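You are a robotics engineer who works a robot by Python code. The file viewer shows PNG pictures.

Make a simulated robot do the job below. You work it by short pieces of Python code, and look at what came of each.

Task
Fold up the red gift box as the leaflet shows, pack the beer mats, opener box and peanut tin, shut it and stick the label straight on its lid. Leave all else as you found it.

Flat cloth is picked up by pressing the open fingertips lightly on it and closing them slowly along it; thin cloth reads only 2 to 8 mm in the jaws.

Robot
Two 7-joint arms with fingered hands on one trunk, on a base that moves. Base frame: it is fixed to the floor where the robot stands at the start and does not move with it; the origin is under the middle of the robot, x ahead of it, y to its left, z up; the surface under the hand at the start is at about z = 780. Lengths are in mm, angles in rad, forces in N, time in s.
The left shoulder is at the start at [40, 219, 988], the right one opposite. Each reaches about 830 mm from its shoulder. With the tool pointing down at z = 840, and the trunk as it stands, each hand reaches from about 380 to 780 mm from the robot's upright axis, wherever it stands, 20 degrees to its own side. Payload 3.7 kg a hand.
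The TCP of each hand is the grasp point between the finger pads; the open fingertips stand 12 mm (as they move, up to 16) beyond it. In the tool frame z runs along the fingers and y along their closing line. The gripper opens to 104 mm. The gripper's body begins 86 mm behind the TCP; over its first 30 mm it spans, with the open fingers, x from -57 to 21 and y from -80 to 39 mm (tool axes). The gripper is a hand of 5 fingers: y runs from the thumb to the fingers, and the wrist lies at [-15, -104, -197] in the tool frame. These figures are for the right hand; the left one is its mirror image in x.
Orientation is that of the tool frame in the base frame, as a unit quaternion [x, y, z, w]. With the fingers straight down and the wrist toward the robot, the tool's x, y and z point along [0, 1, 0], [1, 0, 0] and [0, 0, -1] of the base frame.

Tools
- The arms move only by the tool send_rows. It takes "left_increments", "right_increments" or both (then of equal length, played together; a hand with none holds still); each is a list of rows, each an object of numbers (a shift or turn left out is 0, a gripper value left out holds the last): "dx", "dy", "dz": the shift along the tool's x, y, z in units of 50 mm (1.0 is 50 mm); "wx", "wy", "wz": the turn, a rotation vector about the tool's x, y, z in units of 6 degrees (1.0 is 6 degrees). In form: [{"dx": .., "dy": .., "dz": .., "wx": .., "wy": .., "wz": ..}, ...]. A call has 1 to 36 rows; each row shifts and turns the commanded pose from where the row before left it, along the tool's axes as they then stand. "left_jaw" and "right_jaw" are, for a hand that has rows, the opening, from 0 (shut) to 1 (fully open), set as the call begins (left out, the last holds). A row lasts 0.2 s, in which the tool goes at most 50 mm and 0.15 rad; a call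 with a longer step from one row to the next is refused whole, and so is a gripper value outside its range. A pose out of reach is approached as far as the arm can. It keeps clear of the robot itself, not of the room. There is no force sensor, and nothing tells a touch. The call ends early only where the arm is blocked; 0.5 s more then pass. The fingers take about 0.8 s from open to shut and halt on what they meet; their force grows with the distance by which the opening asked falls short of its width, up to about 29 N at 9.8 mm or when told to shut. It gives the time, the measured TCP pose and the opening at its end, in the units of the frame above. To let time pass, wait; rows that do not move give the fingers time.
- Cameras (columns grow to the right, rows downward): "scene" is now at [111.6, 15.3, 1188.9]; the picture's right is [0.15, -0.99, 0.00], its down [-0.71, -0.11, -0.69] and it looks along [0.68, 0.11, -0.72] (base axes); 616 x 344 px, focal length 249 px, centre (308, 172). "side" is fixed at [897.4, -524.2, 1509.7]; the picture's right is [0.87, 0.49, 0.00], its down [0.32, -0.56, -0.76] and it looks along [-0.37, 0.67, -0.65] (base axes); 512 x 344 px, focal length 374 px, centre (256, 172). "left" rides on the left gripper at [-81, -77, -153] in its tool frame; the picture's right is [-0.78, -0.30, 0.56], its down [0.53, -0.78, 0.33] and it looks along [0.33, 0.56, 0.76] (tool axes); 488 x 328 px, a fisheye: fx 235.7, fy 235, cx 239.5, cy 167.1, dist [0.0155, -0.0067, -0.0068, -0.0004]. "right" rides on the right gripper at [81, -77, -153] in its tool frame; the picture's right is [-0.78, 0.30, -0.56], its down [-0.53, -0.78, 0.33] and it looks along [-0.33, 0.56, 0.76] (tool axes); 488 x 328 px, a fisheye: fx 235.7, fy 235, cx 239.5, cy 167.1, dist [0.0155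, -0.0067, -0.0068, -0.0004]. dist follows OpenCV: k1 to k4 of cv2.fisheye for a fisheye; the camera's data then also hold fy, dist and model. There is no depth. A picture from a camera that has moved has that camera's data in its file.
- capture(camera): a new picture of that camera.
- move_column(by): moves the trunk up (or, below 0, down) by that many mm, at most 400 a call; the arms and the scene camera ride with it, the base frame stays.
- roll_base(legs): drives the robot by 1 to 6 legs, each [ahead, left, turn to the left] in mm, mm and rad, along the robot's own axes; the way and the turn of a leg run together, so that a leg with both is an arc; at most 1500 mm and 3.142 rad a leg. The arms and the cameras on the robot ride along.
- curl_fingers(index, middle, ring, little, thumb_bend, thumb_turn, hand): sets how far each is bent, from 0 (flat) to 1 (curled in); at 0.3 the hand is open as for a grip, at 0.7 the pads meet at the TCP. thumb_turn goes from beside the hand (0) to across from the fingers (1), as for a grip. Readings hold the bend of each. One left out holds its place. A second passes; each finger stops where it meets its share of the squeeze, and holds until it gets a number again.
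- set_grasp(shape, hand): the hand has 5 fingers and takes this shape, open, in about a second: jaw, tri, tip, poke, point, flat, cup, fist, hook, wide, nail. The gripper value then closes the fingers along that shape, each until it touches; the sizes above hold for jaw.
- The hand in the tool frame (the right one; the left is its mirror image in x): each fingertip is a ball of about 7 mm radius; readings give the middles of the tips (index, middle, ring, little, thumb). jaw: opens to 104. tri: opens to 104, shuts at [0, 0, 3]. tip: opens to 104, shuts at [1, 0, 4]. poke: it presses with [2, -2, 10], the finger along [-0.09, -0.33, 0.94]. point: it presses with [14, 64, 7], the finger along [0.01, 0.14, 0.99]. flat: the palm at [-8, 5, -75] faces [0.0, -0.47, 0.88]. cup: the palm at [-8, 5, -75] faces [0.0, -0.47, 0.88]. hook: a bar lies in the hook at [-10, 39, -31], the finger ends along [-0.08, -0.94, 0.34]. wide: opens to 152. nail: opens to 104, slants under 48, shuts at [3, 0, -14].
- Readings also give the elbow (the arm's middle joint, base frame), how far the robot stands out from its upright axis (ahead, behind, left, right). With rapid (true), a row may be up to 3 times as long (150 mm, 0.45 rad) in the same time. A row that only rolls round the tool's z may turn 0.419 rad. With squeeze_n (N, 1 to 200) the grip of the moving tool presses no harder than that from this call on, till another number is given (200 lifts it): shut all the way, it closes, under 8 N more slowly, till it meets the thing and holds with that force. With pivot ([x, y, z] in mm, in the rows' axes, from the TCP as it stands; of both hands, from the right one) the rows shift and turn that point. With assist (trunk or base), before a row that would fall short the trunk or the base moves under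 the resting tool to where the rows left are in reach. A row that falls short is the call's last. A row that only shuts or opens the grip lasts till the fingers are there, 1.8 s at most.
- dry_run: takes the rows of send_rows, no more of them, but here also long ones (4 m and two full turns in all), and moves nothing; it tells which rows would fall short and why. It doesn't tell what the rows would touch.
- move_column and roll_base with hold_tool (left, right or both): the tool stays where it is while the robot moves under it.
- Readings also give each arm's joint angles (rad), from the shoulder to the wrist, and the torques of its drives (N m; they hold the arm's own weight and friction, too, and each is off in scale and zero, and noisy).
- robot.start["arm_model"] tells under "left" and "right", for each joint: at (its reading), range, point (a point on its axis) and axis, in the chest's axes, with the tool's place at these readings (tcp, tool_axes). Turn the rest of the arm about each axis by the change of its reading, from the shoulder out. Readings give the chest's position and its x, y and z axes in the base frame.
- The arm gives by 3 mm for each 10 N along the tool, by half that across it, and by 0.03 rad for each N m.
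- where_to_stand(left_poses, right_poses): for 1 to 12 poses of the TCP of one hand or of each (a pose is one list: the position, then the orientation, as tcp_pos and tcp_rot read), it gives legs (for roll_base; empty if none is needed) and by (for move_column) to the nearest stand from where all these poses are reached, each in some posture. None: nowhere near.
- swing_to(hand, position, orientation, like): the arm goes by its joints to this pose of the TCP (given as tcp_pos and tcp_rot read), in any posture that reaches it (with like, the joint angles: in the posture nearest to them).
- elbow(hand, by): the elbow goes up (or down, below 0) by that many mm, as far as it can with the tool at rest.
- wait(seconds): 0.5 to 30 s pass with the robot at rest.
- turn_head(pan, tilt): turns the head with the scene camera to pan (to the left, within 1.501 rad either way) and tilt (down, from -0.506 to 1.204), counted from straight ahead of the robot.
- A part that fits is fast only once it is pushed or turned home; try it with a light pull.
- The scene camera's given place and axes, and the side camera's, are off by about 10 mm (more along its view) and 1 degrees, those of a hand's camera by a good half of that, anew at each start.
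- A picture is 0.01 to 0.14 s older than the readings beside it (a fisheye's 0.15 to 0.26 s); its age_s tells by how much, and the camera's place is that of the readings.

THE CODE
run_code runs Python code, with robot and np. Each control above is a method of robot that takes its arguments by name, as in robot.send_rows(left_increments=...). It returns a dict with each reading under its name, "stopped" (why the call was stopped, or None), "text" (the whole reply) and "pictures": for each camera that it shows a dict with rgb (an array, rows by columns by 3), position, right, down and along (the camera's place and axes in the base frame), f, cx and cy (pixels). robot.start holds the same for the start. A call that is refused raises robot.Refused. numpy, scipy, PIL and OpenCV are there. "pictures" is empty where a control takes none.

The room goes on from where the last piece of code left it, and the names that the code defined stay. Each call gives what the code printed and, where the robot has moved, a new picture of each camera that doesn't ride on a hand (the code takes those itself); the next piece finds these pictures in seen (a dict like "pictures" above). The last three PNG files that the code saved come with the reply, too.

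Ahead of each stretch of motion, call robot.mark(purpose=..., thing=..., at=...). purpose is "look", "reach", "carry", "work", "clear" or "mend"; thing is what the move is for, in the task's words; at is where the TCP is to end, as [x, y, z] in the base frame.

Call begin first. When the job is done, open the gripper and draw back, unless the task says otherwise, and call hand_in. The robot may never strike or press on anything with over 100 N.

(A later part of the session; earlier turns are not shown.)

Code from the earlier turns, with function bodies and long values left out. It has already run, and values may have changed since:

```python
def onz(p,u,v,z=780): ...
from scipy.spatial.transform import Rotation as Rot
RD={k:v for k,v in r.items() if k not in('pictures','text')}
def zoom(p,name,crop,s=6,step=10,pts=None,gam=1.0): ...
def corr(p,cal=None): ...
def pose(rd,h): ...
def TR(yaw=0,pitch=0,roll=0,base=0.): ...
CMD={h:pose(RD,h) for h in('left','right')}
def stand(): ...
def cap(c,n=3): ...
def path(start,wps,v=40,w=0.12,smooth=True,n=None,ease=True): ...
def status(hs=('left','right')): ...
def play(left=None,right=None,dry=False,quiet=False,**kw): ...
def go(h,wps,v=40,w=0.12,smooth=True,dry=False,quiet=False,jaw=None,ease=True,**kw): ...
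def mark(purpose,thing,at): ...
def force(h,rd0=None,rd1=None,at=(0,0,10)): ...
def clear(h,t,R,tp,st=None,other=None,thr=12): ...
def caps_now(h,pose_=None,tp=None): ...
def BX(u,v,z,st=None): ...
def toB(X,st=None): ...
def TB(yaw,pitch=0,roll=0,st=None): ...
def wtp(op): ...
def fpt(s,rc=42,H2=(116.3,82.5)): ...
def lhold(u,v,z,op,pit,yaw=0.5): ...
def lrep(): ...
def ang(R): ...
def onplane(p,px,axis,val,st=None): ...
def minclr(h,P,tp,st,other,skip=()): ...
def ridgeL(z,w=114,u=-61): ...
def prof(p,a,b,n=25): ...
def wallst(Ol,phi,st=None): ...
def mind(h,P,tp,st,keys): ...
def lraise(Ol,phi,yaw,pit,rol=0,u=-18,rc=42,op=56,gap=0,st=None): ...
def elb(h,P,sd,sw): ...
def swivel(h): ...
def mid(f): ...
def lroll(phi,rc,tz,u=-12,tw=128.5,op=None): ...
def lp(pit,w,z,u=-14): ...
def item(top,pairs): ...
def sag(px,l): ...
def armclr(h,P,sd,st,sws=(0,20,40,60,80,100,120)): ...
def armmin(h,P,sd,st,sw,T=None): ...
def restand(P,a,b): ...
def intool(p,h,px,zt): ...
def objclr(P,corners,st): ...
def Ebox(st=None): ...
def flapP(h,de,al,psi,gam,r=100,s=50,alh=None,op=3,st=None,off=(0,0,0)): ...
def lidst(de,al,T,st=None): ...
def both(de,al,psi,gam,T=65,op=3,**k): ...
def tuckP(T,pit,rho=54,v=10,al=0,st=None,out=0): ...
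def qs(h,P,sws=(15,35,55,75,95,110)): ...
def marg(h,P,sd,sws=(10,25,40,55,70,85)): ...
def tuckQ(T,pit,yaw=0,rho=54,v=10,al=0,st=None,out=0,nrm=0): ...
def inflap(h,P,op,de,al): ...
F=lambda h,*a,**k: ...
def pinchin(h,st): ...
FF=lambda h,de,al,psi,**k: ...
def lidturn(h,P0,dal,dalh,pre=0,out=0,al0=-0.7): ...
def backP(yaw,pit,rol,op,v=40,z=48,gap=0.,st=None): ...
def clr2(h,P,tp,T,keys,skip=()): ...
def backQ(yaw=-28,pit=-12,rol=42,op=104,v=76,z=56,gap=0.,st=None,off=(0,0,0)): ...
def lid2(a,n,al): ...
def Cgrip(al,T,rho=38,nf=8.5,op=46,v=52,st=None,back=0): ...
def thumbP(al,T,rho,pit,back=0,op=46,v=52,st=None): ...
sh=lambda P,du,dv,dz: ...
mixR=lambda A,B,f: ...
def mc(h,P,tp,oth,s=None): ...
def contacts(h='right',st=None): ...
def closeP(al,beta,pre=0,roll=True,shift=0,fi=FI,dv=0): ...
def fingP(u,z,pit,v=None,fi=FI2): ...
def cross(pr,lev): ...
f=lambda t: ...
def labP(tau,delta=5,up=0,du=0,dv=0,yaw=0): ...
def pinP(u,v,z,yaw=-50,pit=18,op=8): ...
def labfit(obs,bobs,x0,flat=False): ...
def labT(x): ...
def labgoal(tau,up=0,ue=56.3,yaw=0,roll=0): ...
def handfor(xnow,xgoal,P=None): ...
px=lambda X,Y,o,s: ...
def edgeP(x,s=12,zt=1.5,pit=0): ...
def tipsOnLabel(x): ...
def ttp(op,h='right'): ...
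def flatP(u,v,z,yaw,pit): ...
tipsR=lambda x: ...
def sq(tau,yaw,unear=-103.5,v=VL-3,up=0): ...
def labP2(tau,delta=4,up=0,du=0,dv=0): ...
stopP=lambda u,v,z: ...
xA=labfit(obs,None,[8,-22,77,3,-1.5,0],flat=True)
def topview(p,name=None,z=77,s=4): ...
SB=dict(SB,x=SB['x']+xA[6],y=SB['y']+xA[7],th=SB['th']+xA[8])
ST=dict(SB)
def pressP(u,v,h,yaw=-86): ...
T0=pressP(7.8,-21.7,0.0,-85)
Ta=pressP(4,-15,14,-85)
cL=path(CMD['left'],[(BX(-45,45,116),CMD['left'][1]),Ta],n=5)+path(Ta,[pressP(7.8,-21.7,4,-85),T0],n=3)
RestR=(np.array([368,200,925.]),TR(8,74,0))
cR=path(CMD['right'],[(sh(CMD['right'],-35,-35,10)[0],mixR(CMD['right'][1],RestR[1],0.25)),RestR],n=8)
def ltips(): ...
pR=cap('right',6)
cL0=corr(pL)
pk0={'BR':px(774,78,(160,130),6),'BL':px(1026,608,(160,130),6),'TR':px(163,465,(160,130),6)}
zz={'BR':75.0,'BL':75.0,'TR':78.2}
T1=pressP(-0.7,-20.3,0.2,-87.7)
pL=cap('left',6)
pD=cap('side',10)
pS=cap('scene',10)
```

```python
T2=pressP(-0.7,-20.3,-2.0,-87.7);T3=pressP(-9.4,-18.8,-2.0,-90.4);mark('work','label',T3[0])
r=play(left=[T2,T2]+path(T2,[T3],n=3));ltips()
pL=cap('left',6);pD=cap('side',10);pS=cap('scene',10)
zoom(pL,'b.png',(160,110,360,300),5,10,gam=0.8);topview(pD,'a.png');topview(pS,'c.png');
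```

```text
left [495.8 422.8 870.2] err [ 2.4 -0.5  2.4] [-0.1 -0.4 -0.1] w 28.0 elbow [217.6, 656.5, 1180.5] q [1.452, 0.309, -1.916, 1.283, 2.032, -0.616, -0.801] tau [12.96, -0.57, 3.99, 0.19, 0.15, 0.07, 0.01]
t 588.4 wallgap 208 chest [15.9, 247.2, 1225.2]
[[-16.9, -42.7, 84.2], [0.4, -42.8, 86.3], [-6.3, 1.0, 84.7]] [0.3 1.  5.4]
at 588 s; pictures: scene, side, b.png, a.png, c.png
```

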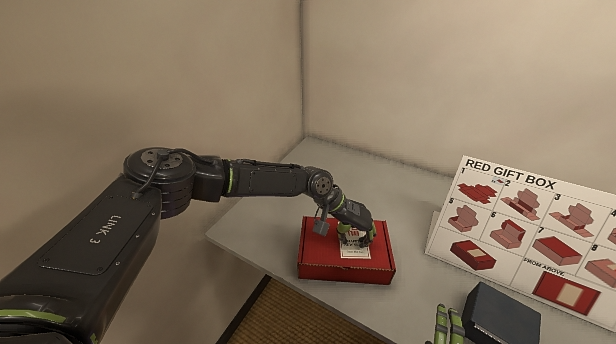

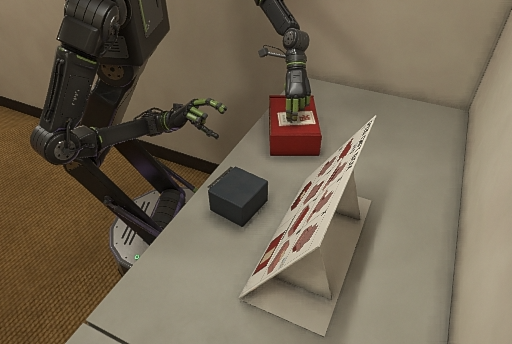

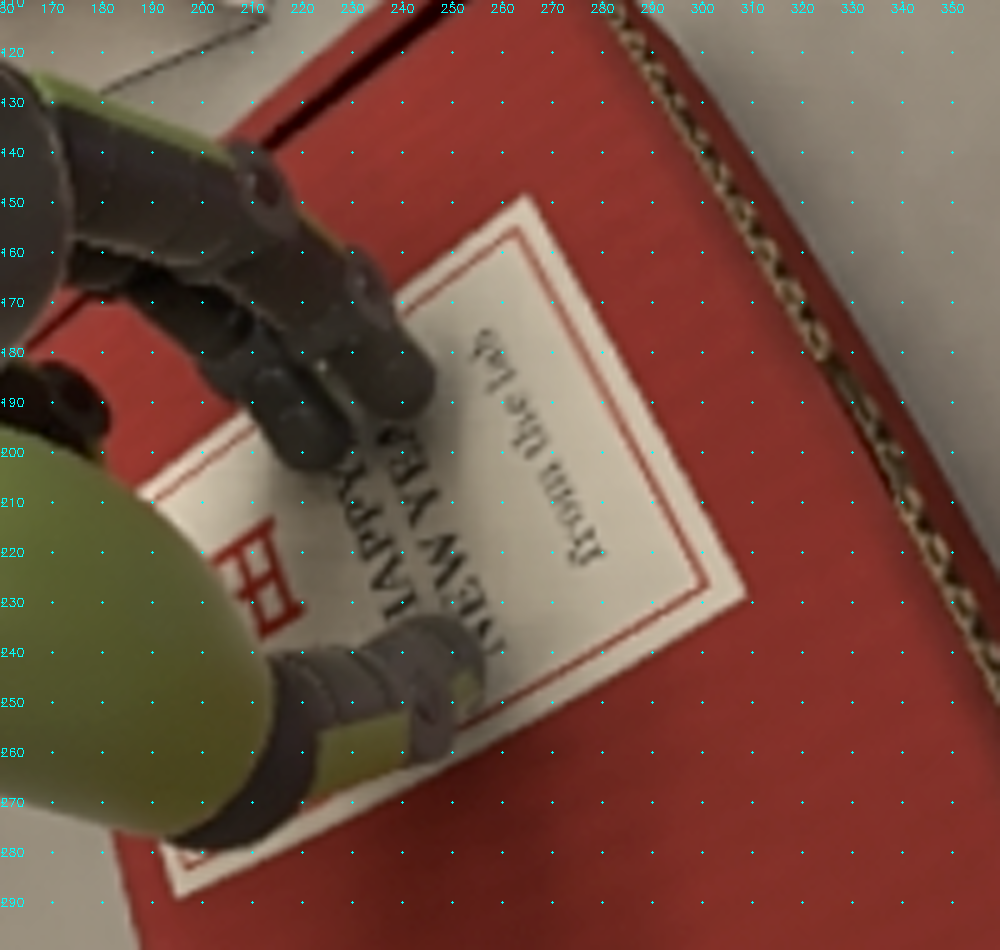

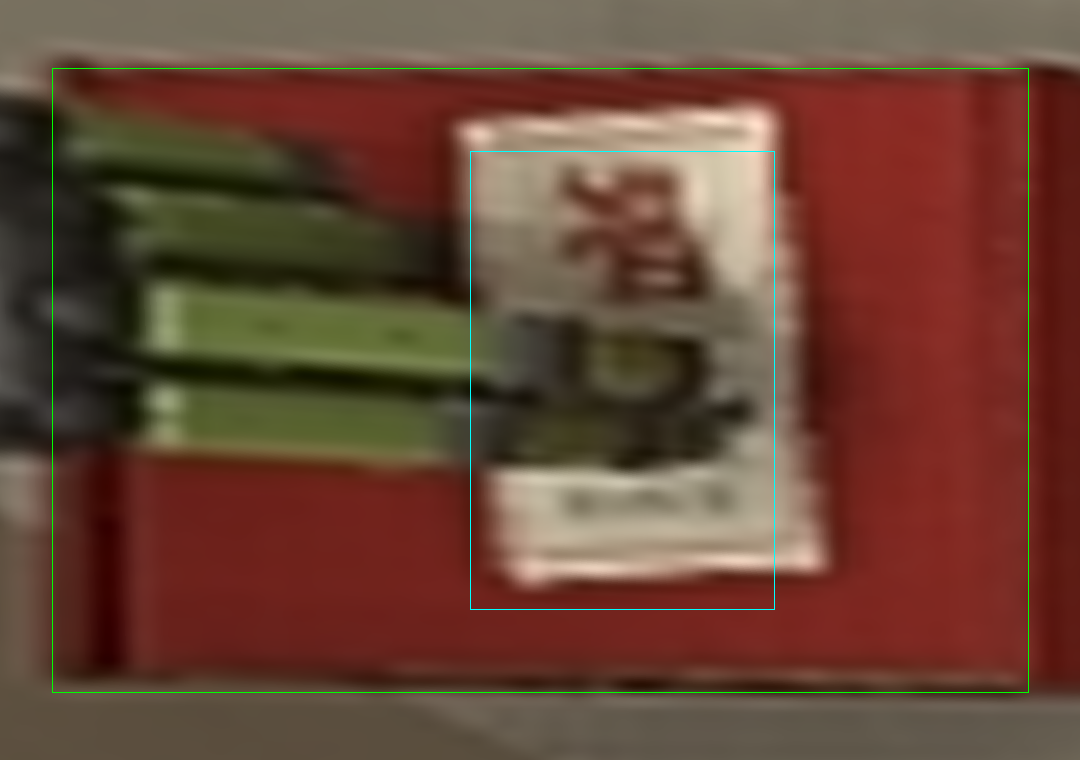

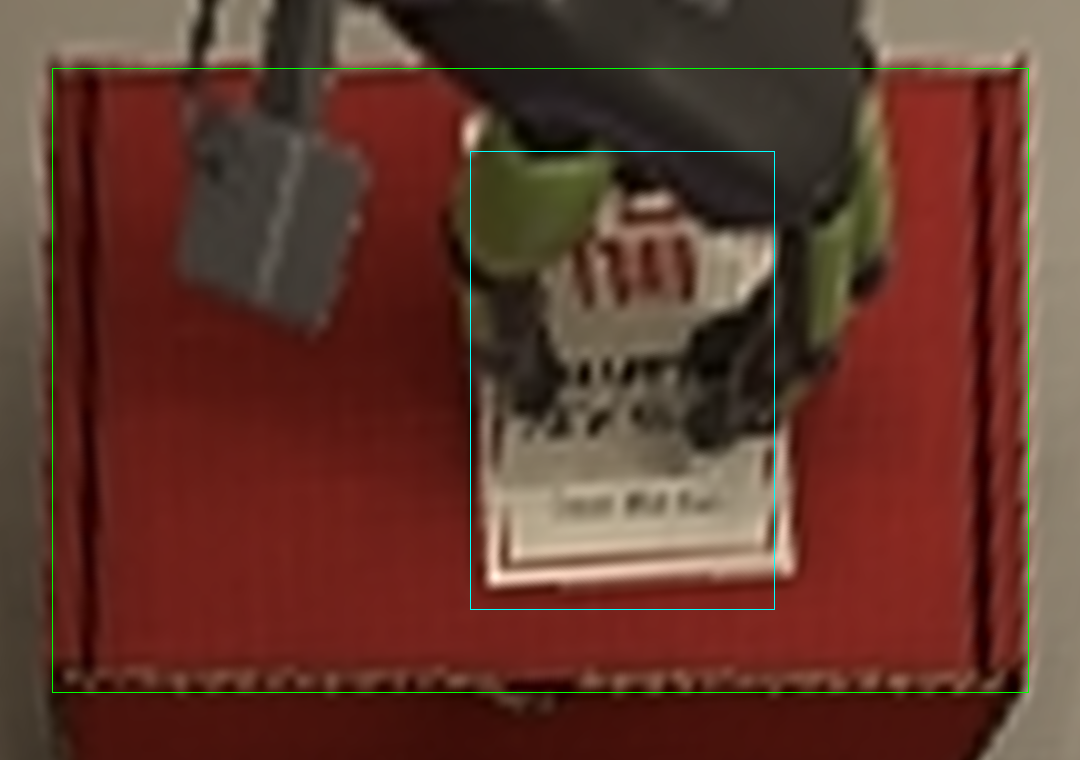

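```python
def pressQ(u,h,pit=-1.5):
    v=-21.7+(u-7.8)*np.tan(np.radians(2.6));R=Ebox(ST)@Rot.from_euler('y',np.radians(-1.6)).as_matrix()@TR(-88.5,pit,0);return BX(u,v+0.8,76.5+(u-8)*0.028+12.2+h),R
mark('work','label',pressQ(41,-11)[0])
r=play(left=[pressQ(-9,-6),pressQ(-9,-11),pressQ(-9,-11),pressQ(-9,-11)],quiet=True);ltips()
ps=[pressQ(-9,-4),pressQ(-17,-3),pressQ(-25,-4),pressQ(-25,-11),pressQ(-25,-11),pressQ(-25,-4)]+[pressQ(u,-3) for u in(-16,-3,10,23,34)]+[pressQ(41,-4),pressQ(41,-11),pressQ(41,-11)]
r=play(left=ps);ltips()
pL=cap('left',6);pD=cap('side',10);pS=cap('scene',10)
zoom(pL,'b.png',(160,60,460,328),4,0,gam=0.8);topview(pD,'a.png');topview(pS,'c.png');
```

```text
[[-17.1, -42.5, 84.5], [0.9, -44.0, 84.4], [-11.0, -0.7, 84.9]] [-1.4  1.  17.5]
left [539.4 442.2 871.2] err [ 1.4 -4.7 11. ] [-0.6 -0.4  0. ] w 30.2 elbow [230.9, 623.5, 1162.0] q [1.382, 0.197, -1.806, 0.967, 2.089, -0.768, -0.953] tau [9.35, 2.07, 0.04, -1.75, -1.26, 0.43, -0.37]
t 593.0 wallgap 241 chest [13.1, 245.4, 1227.4]
[[32.7, -43.7, 84.3], [49.1, -45.4, 85.4], [37.5, -0.4, 87.0]] [-4.5 -2.  17.2]
at 593 s; pictures: scene, side, b.png, a.png, c.png
```

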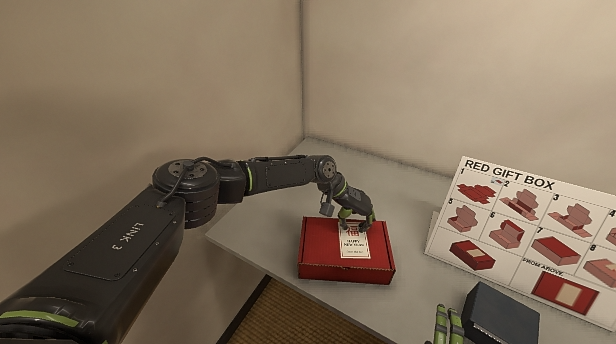

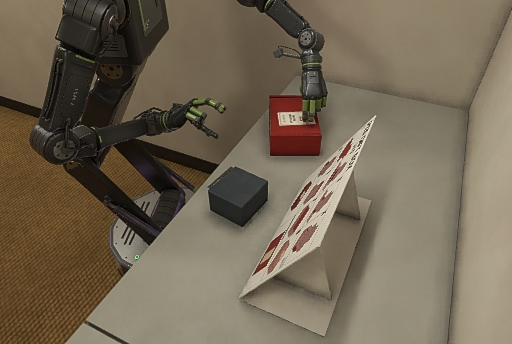

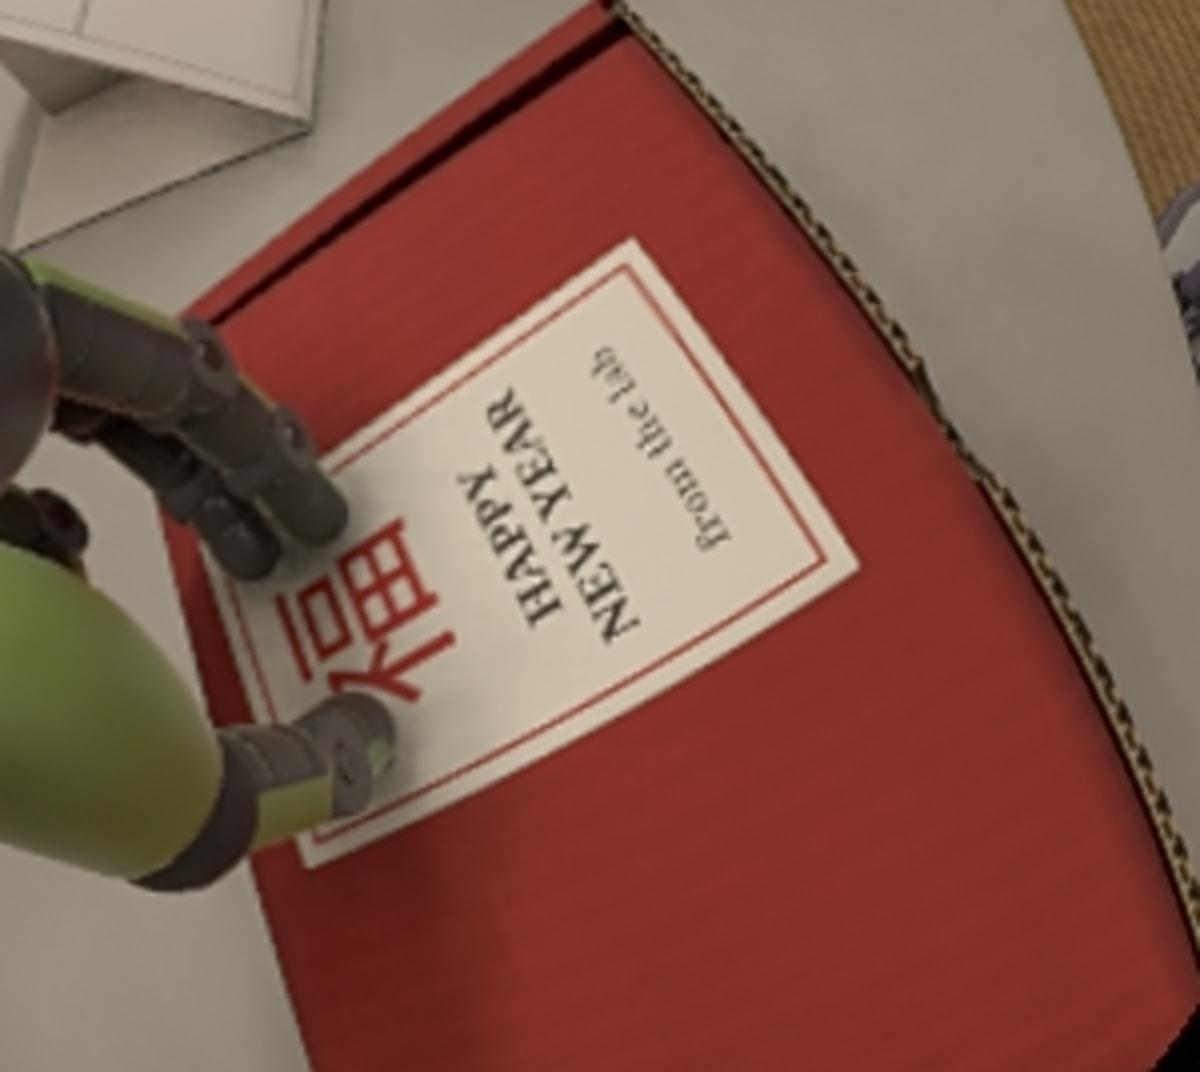

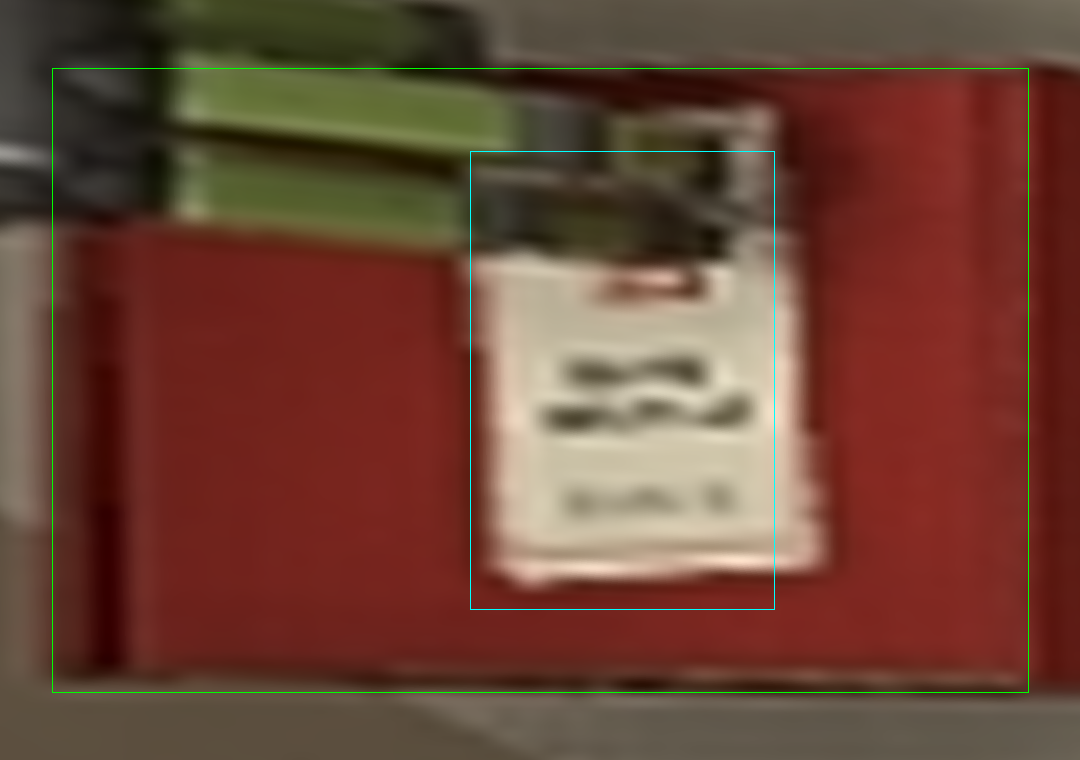

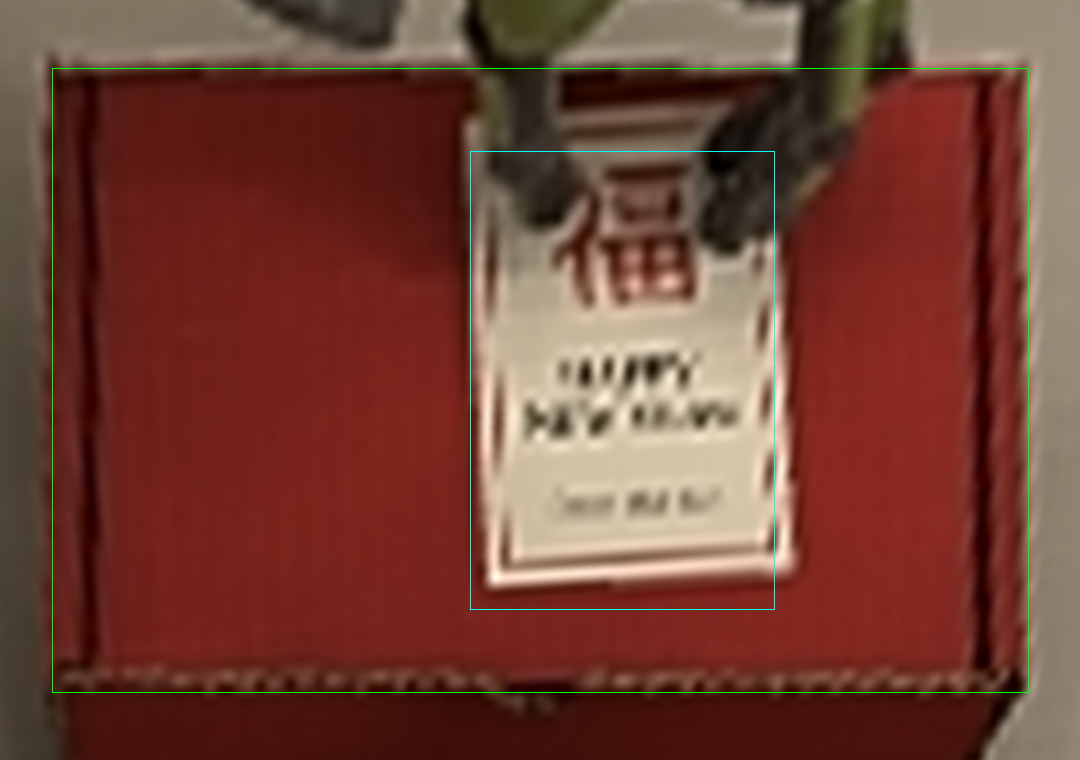

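```python
print(status())
import inspect
print(CMD)
p=cap('scene',10)
topview(p,'a.png')
```

```text
left [539.4 442.2 871.2] err [ 1.4 -4.7 11. ] [-0.6 -0.4  0. ] w 30.2 elbow [230.9, 623.5, 1162.0] q [1.382, 0.197, -1.806, 0.967, 2.089, -0.768, -0.953] tau [9.35, 2.07, 0.04, -1.75, -1.26, 0.43, -0.37]
right [366.8 201.6 924.4] err [-1.2  1.6 -0.6] [-0.2 -0.2 -0.3] w 83.2 elbow [100.2, -117.6, 966.9] q [-0.421, 0.543, -0.866, 2.009, -2.019, -1.363, 1.909] tau [-0.61, 1.8, 2.13, 6.22, -0.99, -0.47, 0.13]
t 593.0 wallgap 241 chest [13.1, 245.4, 1227.4]
None
{'left': (array([537.98190303, 446.853456  , 860.21520207]), array([[ 0.86493584,  0.50169646,  0.01366228],
       [ 0.50111262, -0.86479626,  0.0318367 ],
       [ 0.02778745, -0.02069036, -0.9993997 ]])), 'right': (array([368., 200., 925.]), array([[-0.1391731 ,  0.27295487,  0.95190676],
       [ 0.99026807,  0.03836131,  0.13378177],
       [ 0.        ,  0.9612617 , -0.27563736]]))}
at 593 s; pictures: a.png
```

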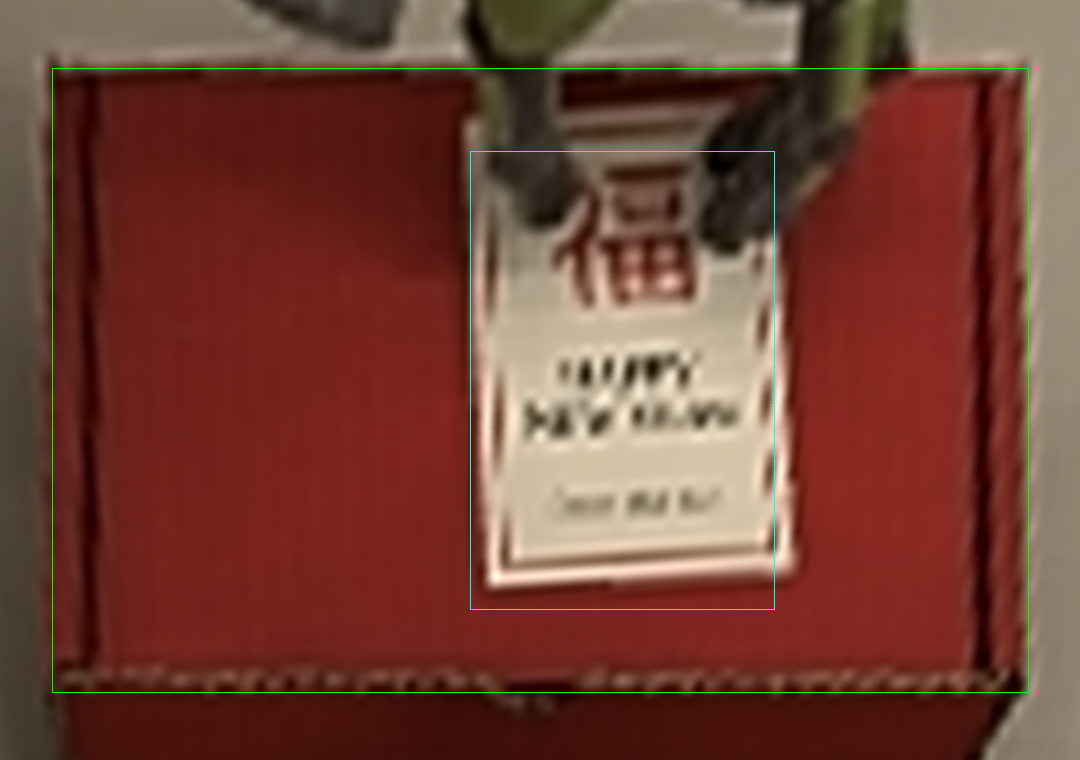

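```python
print(ltips())
print(ttp(30,'left'),ttp(6,'left'))
Pend=(BX(-110,70,210),Ebox(ST)@TR(-50,0,0))
print(Pend[0]); 
r=play(left=path(CMD['left'],[pressQ(41,8),pressQ(8,8),pressQ(8,-10),pressQ(8,45),Pend],60,0.2)[:36],dry=True)
```

```text
[[32.7, -43.7, 84.3], [49.1, -45.4, 85.4], [37.5, -0.4, 87.0]] [-4.5 -2.  17.2]
None
[[ -8.7  22.    3.8]
 [  8.6  22.    4.4]
 [ 25.   -7.  -55. ]
 [ 37.   -9.  -61. ]
 [ -0.  -23.    2.8]] [[ -8.7  10.    3.8]
 [  8.6  10.    4.4]
 [ 25.   -7.  -55. ]
 [ 37.   -9.  -61. ]
 [ -0.  -11.    2.8]]
[362.31947461 453.66939892 991.16522364]
every row is in reach
left fingertips at the last pose, as now bent (base frame): [[378.0, 438.0, 987.0], [386.0, 453.0, 987.0], [365.0, 479.0, 1045.0], [368.0, 490.0, 1051.0], [341.0, 460.0, 987.0]]
at 593 s; pictures: scene, side
```

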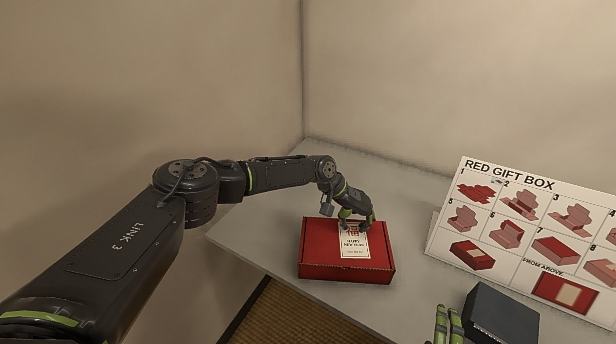

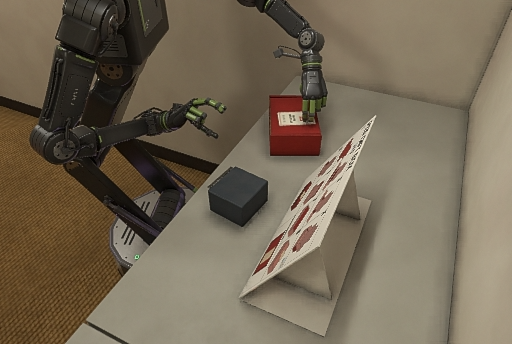

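```python
mark('work','label',pressQ(8,-10)[0])
go('left',[pressQ(41,7)],v=50,quiet=True)
go('left',[pressQ(12,7),pressQ(8,3),pressQ(8,-10)],v=35,jaw=4/104)
print(ltips())
topview(cap('scene',6),'a.png')
```

```text
left [513.9 430.4 870.1] err [4.2 0.6 9.8] [-0.  -0.6  0.4] w 17.2 elbow [223.5, 642.9, 1178.2] q [1.431, 0.262, -1.894, 1.173, 2.025, -0.654, -0.799] tau [8.19, -0.99, -0.14, 0.87, -0.32, -0.56, 0.02]
t 595.2 wallgap 222 chest [13.2, 246.9, 1226.8]
[[4.2, -37.2, 83.1], [21.3, -36.3, 84.1], [13.8, -3.5, 85.6]] [ 0.1  2.2 16.6]
None
at 595 s; pictures: scene, side, a.png
```

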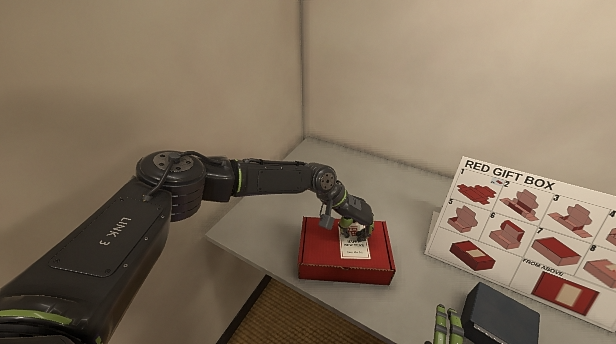

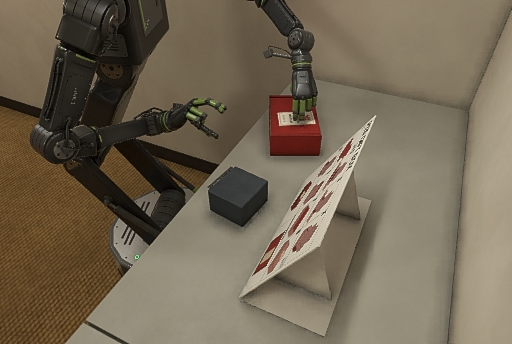

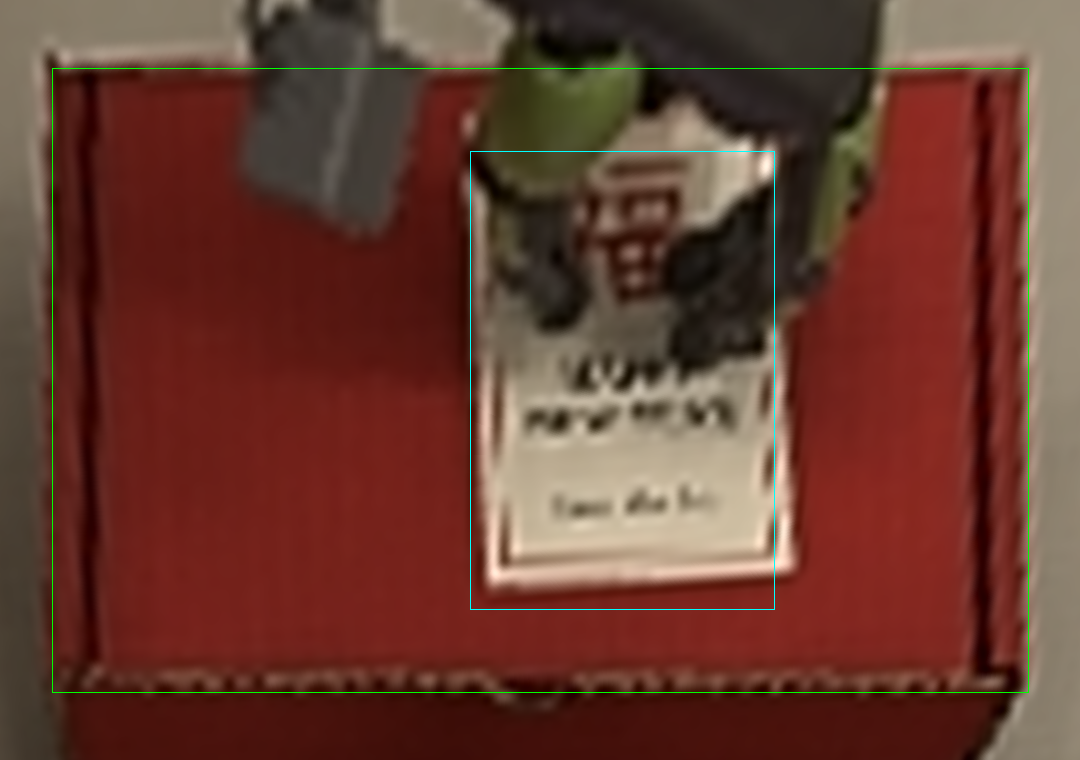

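```python
sd=stand()
print(sd)
for P in [pressQ(8,45),(BX(-40,20,190),TB(-65)),(BX(-110,70,210),TB(-50)),(BX(-90,60,220),TB(-40,15)),(BX(-60,40,230),TB(-50,10))]:
    print(P[0].round(),marg('left',P,sd,sws=(25,40,55,70,85,100)),'|',armclr('left',P,sd,ST))
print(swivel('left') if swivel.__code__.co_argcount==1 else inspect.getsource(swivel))
```

```text
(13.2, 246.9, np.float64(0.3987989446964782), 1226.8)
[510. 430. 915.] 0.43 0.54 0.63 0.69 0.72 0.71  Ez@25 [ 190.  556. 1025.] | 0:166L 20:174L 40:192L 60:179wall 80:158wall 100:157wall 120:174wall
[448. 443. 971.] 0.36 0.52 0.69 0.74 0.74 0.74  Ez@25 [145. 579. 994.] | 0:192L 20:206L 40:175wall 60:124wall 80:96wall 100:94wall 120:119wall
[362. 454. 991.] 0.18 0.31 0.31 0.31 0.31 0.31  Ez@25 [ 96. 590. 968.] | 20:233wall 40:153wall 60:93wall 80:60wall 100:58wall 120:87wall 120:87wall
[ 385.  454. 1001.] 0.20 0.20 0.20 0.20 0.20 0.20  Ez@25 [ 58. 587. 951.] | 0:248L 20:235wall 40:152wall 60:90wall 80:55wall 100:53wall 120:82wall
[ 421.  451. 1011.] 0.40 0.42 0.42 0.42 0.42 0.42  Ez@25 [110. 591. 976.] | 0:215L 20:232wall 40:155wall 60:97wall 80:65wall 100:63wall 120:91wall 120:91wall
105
at 595 s; pictures: none, as the robot has not moved
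```

```python
Pend=(BX(-5,5,250),TB(-70,10))
print(Pend[0].round(),marg('left',Pend,sd,sws=(25,40,55,70,85,100)),'|',armclr('left',Pend,sd,ST))
s=armclr('left',Pend,sd,ST)
import re
mn=min(int(x) for x in re.findall(r':(-?\d+)',s))
assert mn>70, mn
mark('clear','label',Pend[0])
go('left',[pressQ(8,22)],v=60,quiet=True)
go('left',[pressQ(8,60),Pend],v=110,w=0.3,jaw=1.0)
status()
p=cap('scene',10); topview(p,'a.png')
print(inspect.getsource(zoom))
```

```text
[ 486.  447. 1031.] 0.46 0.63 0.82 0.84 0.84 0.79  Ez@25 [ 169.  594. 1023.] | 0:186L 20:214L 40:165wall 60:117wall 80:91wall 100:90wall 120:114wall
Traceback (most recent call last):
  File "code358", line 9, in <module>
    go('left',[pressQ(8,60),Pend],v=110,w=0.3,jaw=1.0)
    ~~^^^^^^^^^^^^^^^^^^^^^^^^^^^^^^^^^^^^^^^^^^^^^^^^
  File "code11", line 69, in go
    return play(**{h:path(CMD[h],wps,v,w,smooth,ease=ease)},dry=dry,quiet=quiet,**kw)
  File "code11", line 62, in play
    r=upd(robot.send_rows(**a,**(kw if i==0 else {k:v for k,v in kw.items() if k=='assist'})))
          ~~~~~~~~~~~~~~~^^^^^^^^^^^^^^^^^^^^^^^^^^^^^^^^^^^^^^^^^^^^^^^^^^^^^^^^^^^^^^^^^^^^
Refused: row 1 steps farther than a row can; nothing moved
at 596 s; pictures: scene, side
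```

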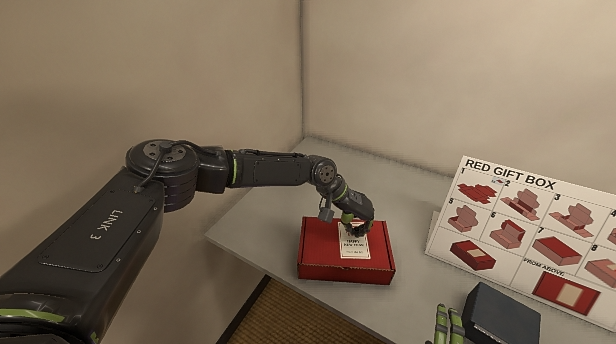

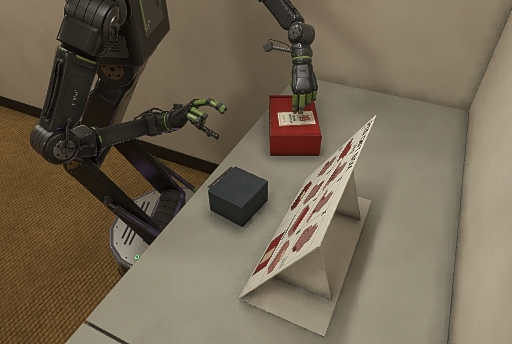

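```python
mark('clear','label',Pend[0])
go('left',[pressQ(8,60),Pend],v=30,w=0.08,jaw=1.0)
status()
p=cap('scene',10); topview(p,'a.png')
```

```text
left [ 486.2  446.5 1031.4] err [ 0.7 -0.5 -0.1] [-0.   0.2 -0.2] w 102.9 elbow [165.3, 703.3, 1301.4] q [1.881, 0.525, -2.051, 1.693, 1.927, -0.415, -0.148] tau [14.72, -0.2, 5.33, -1.41, -0.11, 0.86, 0.02]
t 598.4 wallgap 158 chest [15.9, 247.5, 1224.1]
left [ 486.2  446.5 1031.4] err [ 0.7 -0.5 -0.1] [-0.   0.2 -0.2] w 102.9 elbow [165.3, 703.3, 1301.4] q [1.881, 0.525, -2.051, 1.693, 1.927, -0.415, -0.148] tau [14.72, -0.2, 5.33, -1.41, -0.11, 0.86, 0.02]
right [367.9 202.4 924.4] err [-0.1  2.4 -0.6] [-0.3 -0.  -0.2] w 83.2 elbow [95.8, -117.8, 961.2] q [-0.433, 0.538, -0.85, 2.021, -2.026, -1.347, 1.906] tau [-0.7, 1.85, 1.92, 6.14, -0.99, -0.48, 0.17]
t 598.4 wallgap 158 chest [15.9, 247.5, 1224.1]
at 598 s; pictures: scene, side, a.png
```

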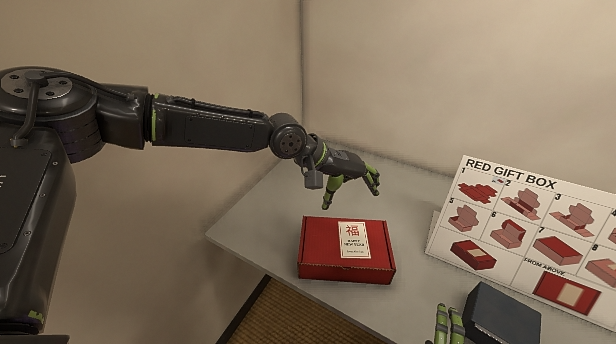

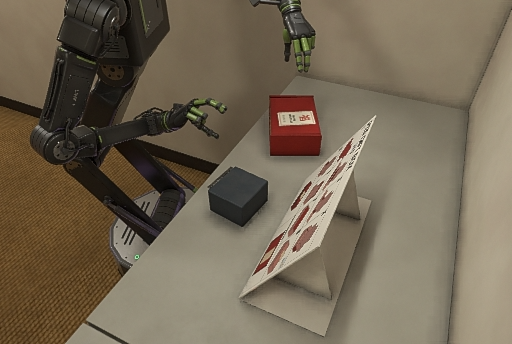

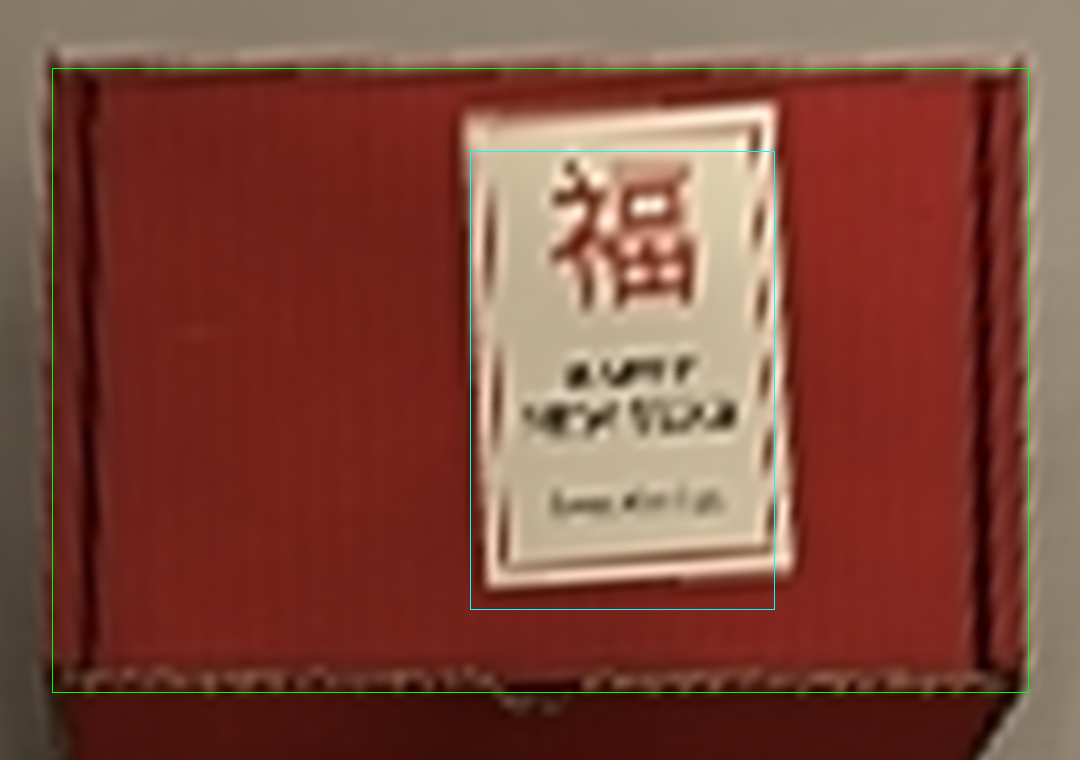

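```python
pl=cap('left',6); pr=cap('right',6); ps=cap('side',8)
zoom(pl,'a.png',(0,0,488,328),s=2,step=0,gam=0.8)
zoom(pr,'b.png',(0,0,488,328),s=2,step=0,gam=0.8)
_=zoom(ps,'c.png',(245,75,345,170),s=8,step=0,gam=0.8)
```

```text
at 598 s; pictures: a.png, b.png, c.png
```

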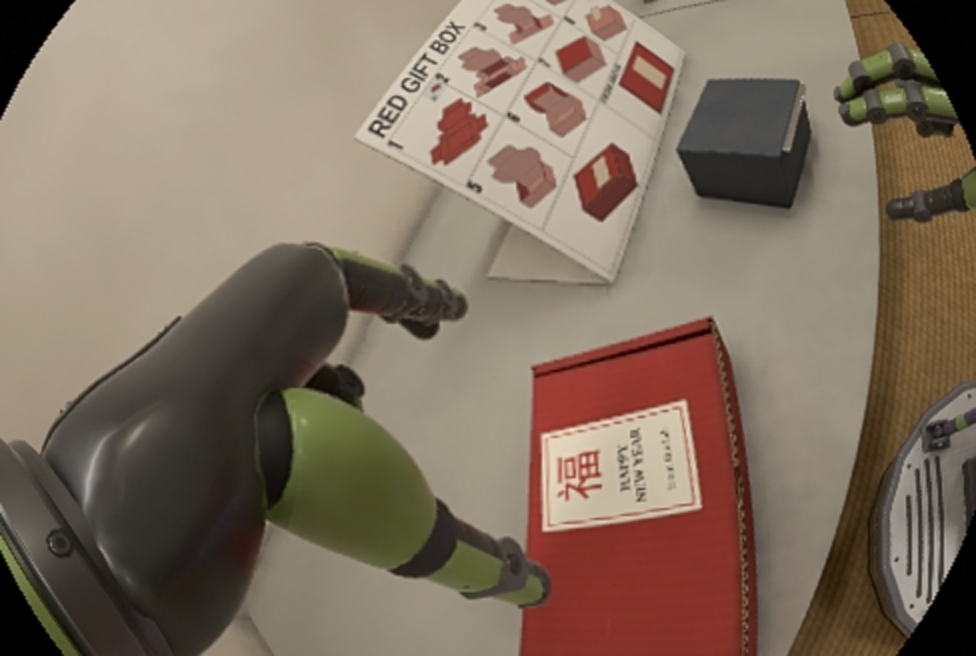

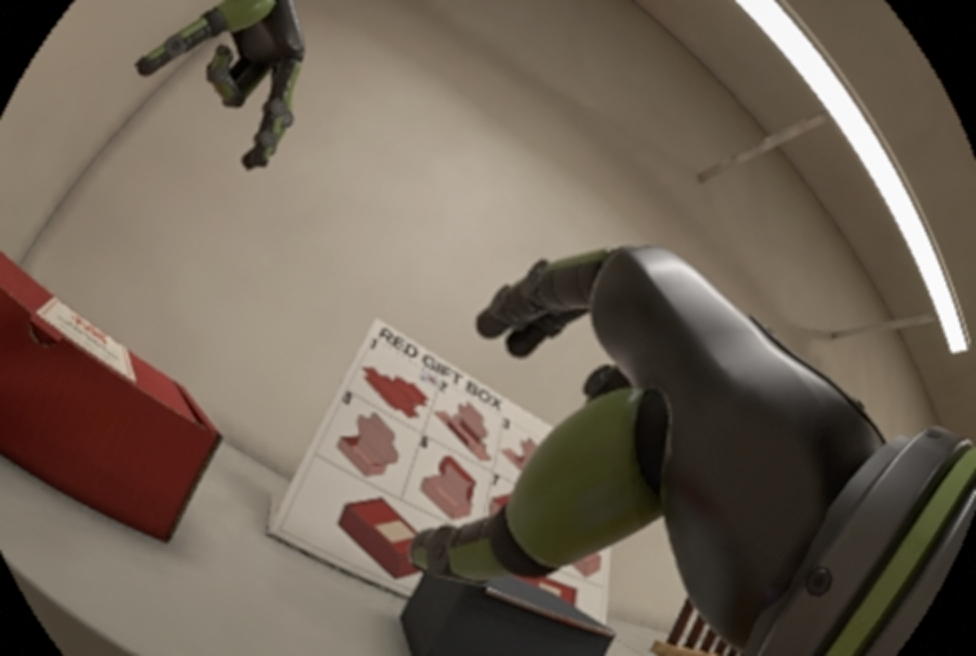

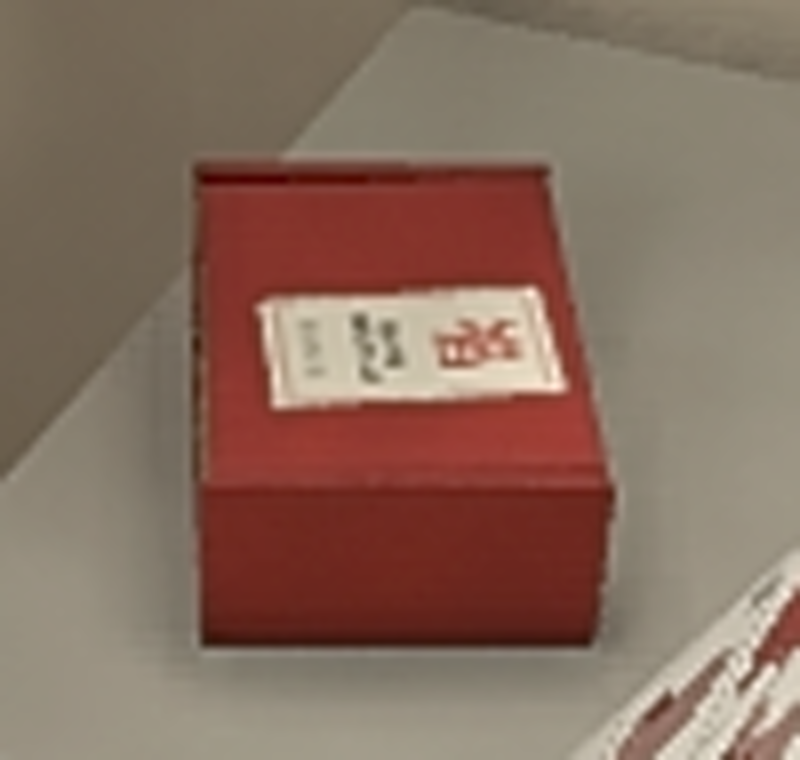

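Request:
hand_in()

```text
Handed in.
```

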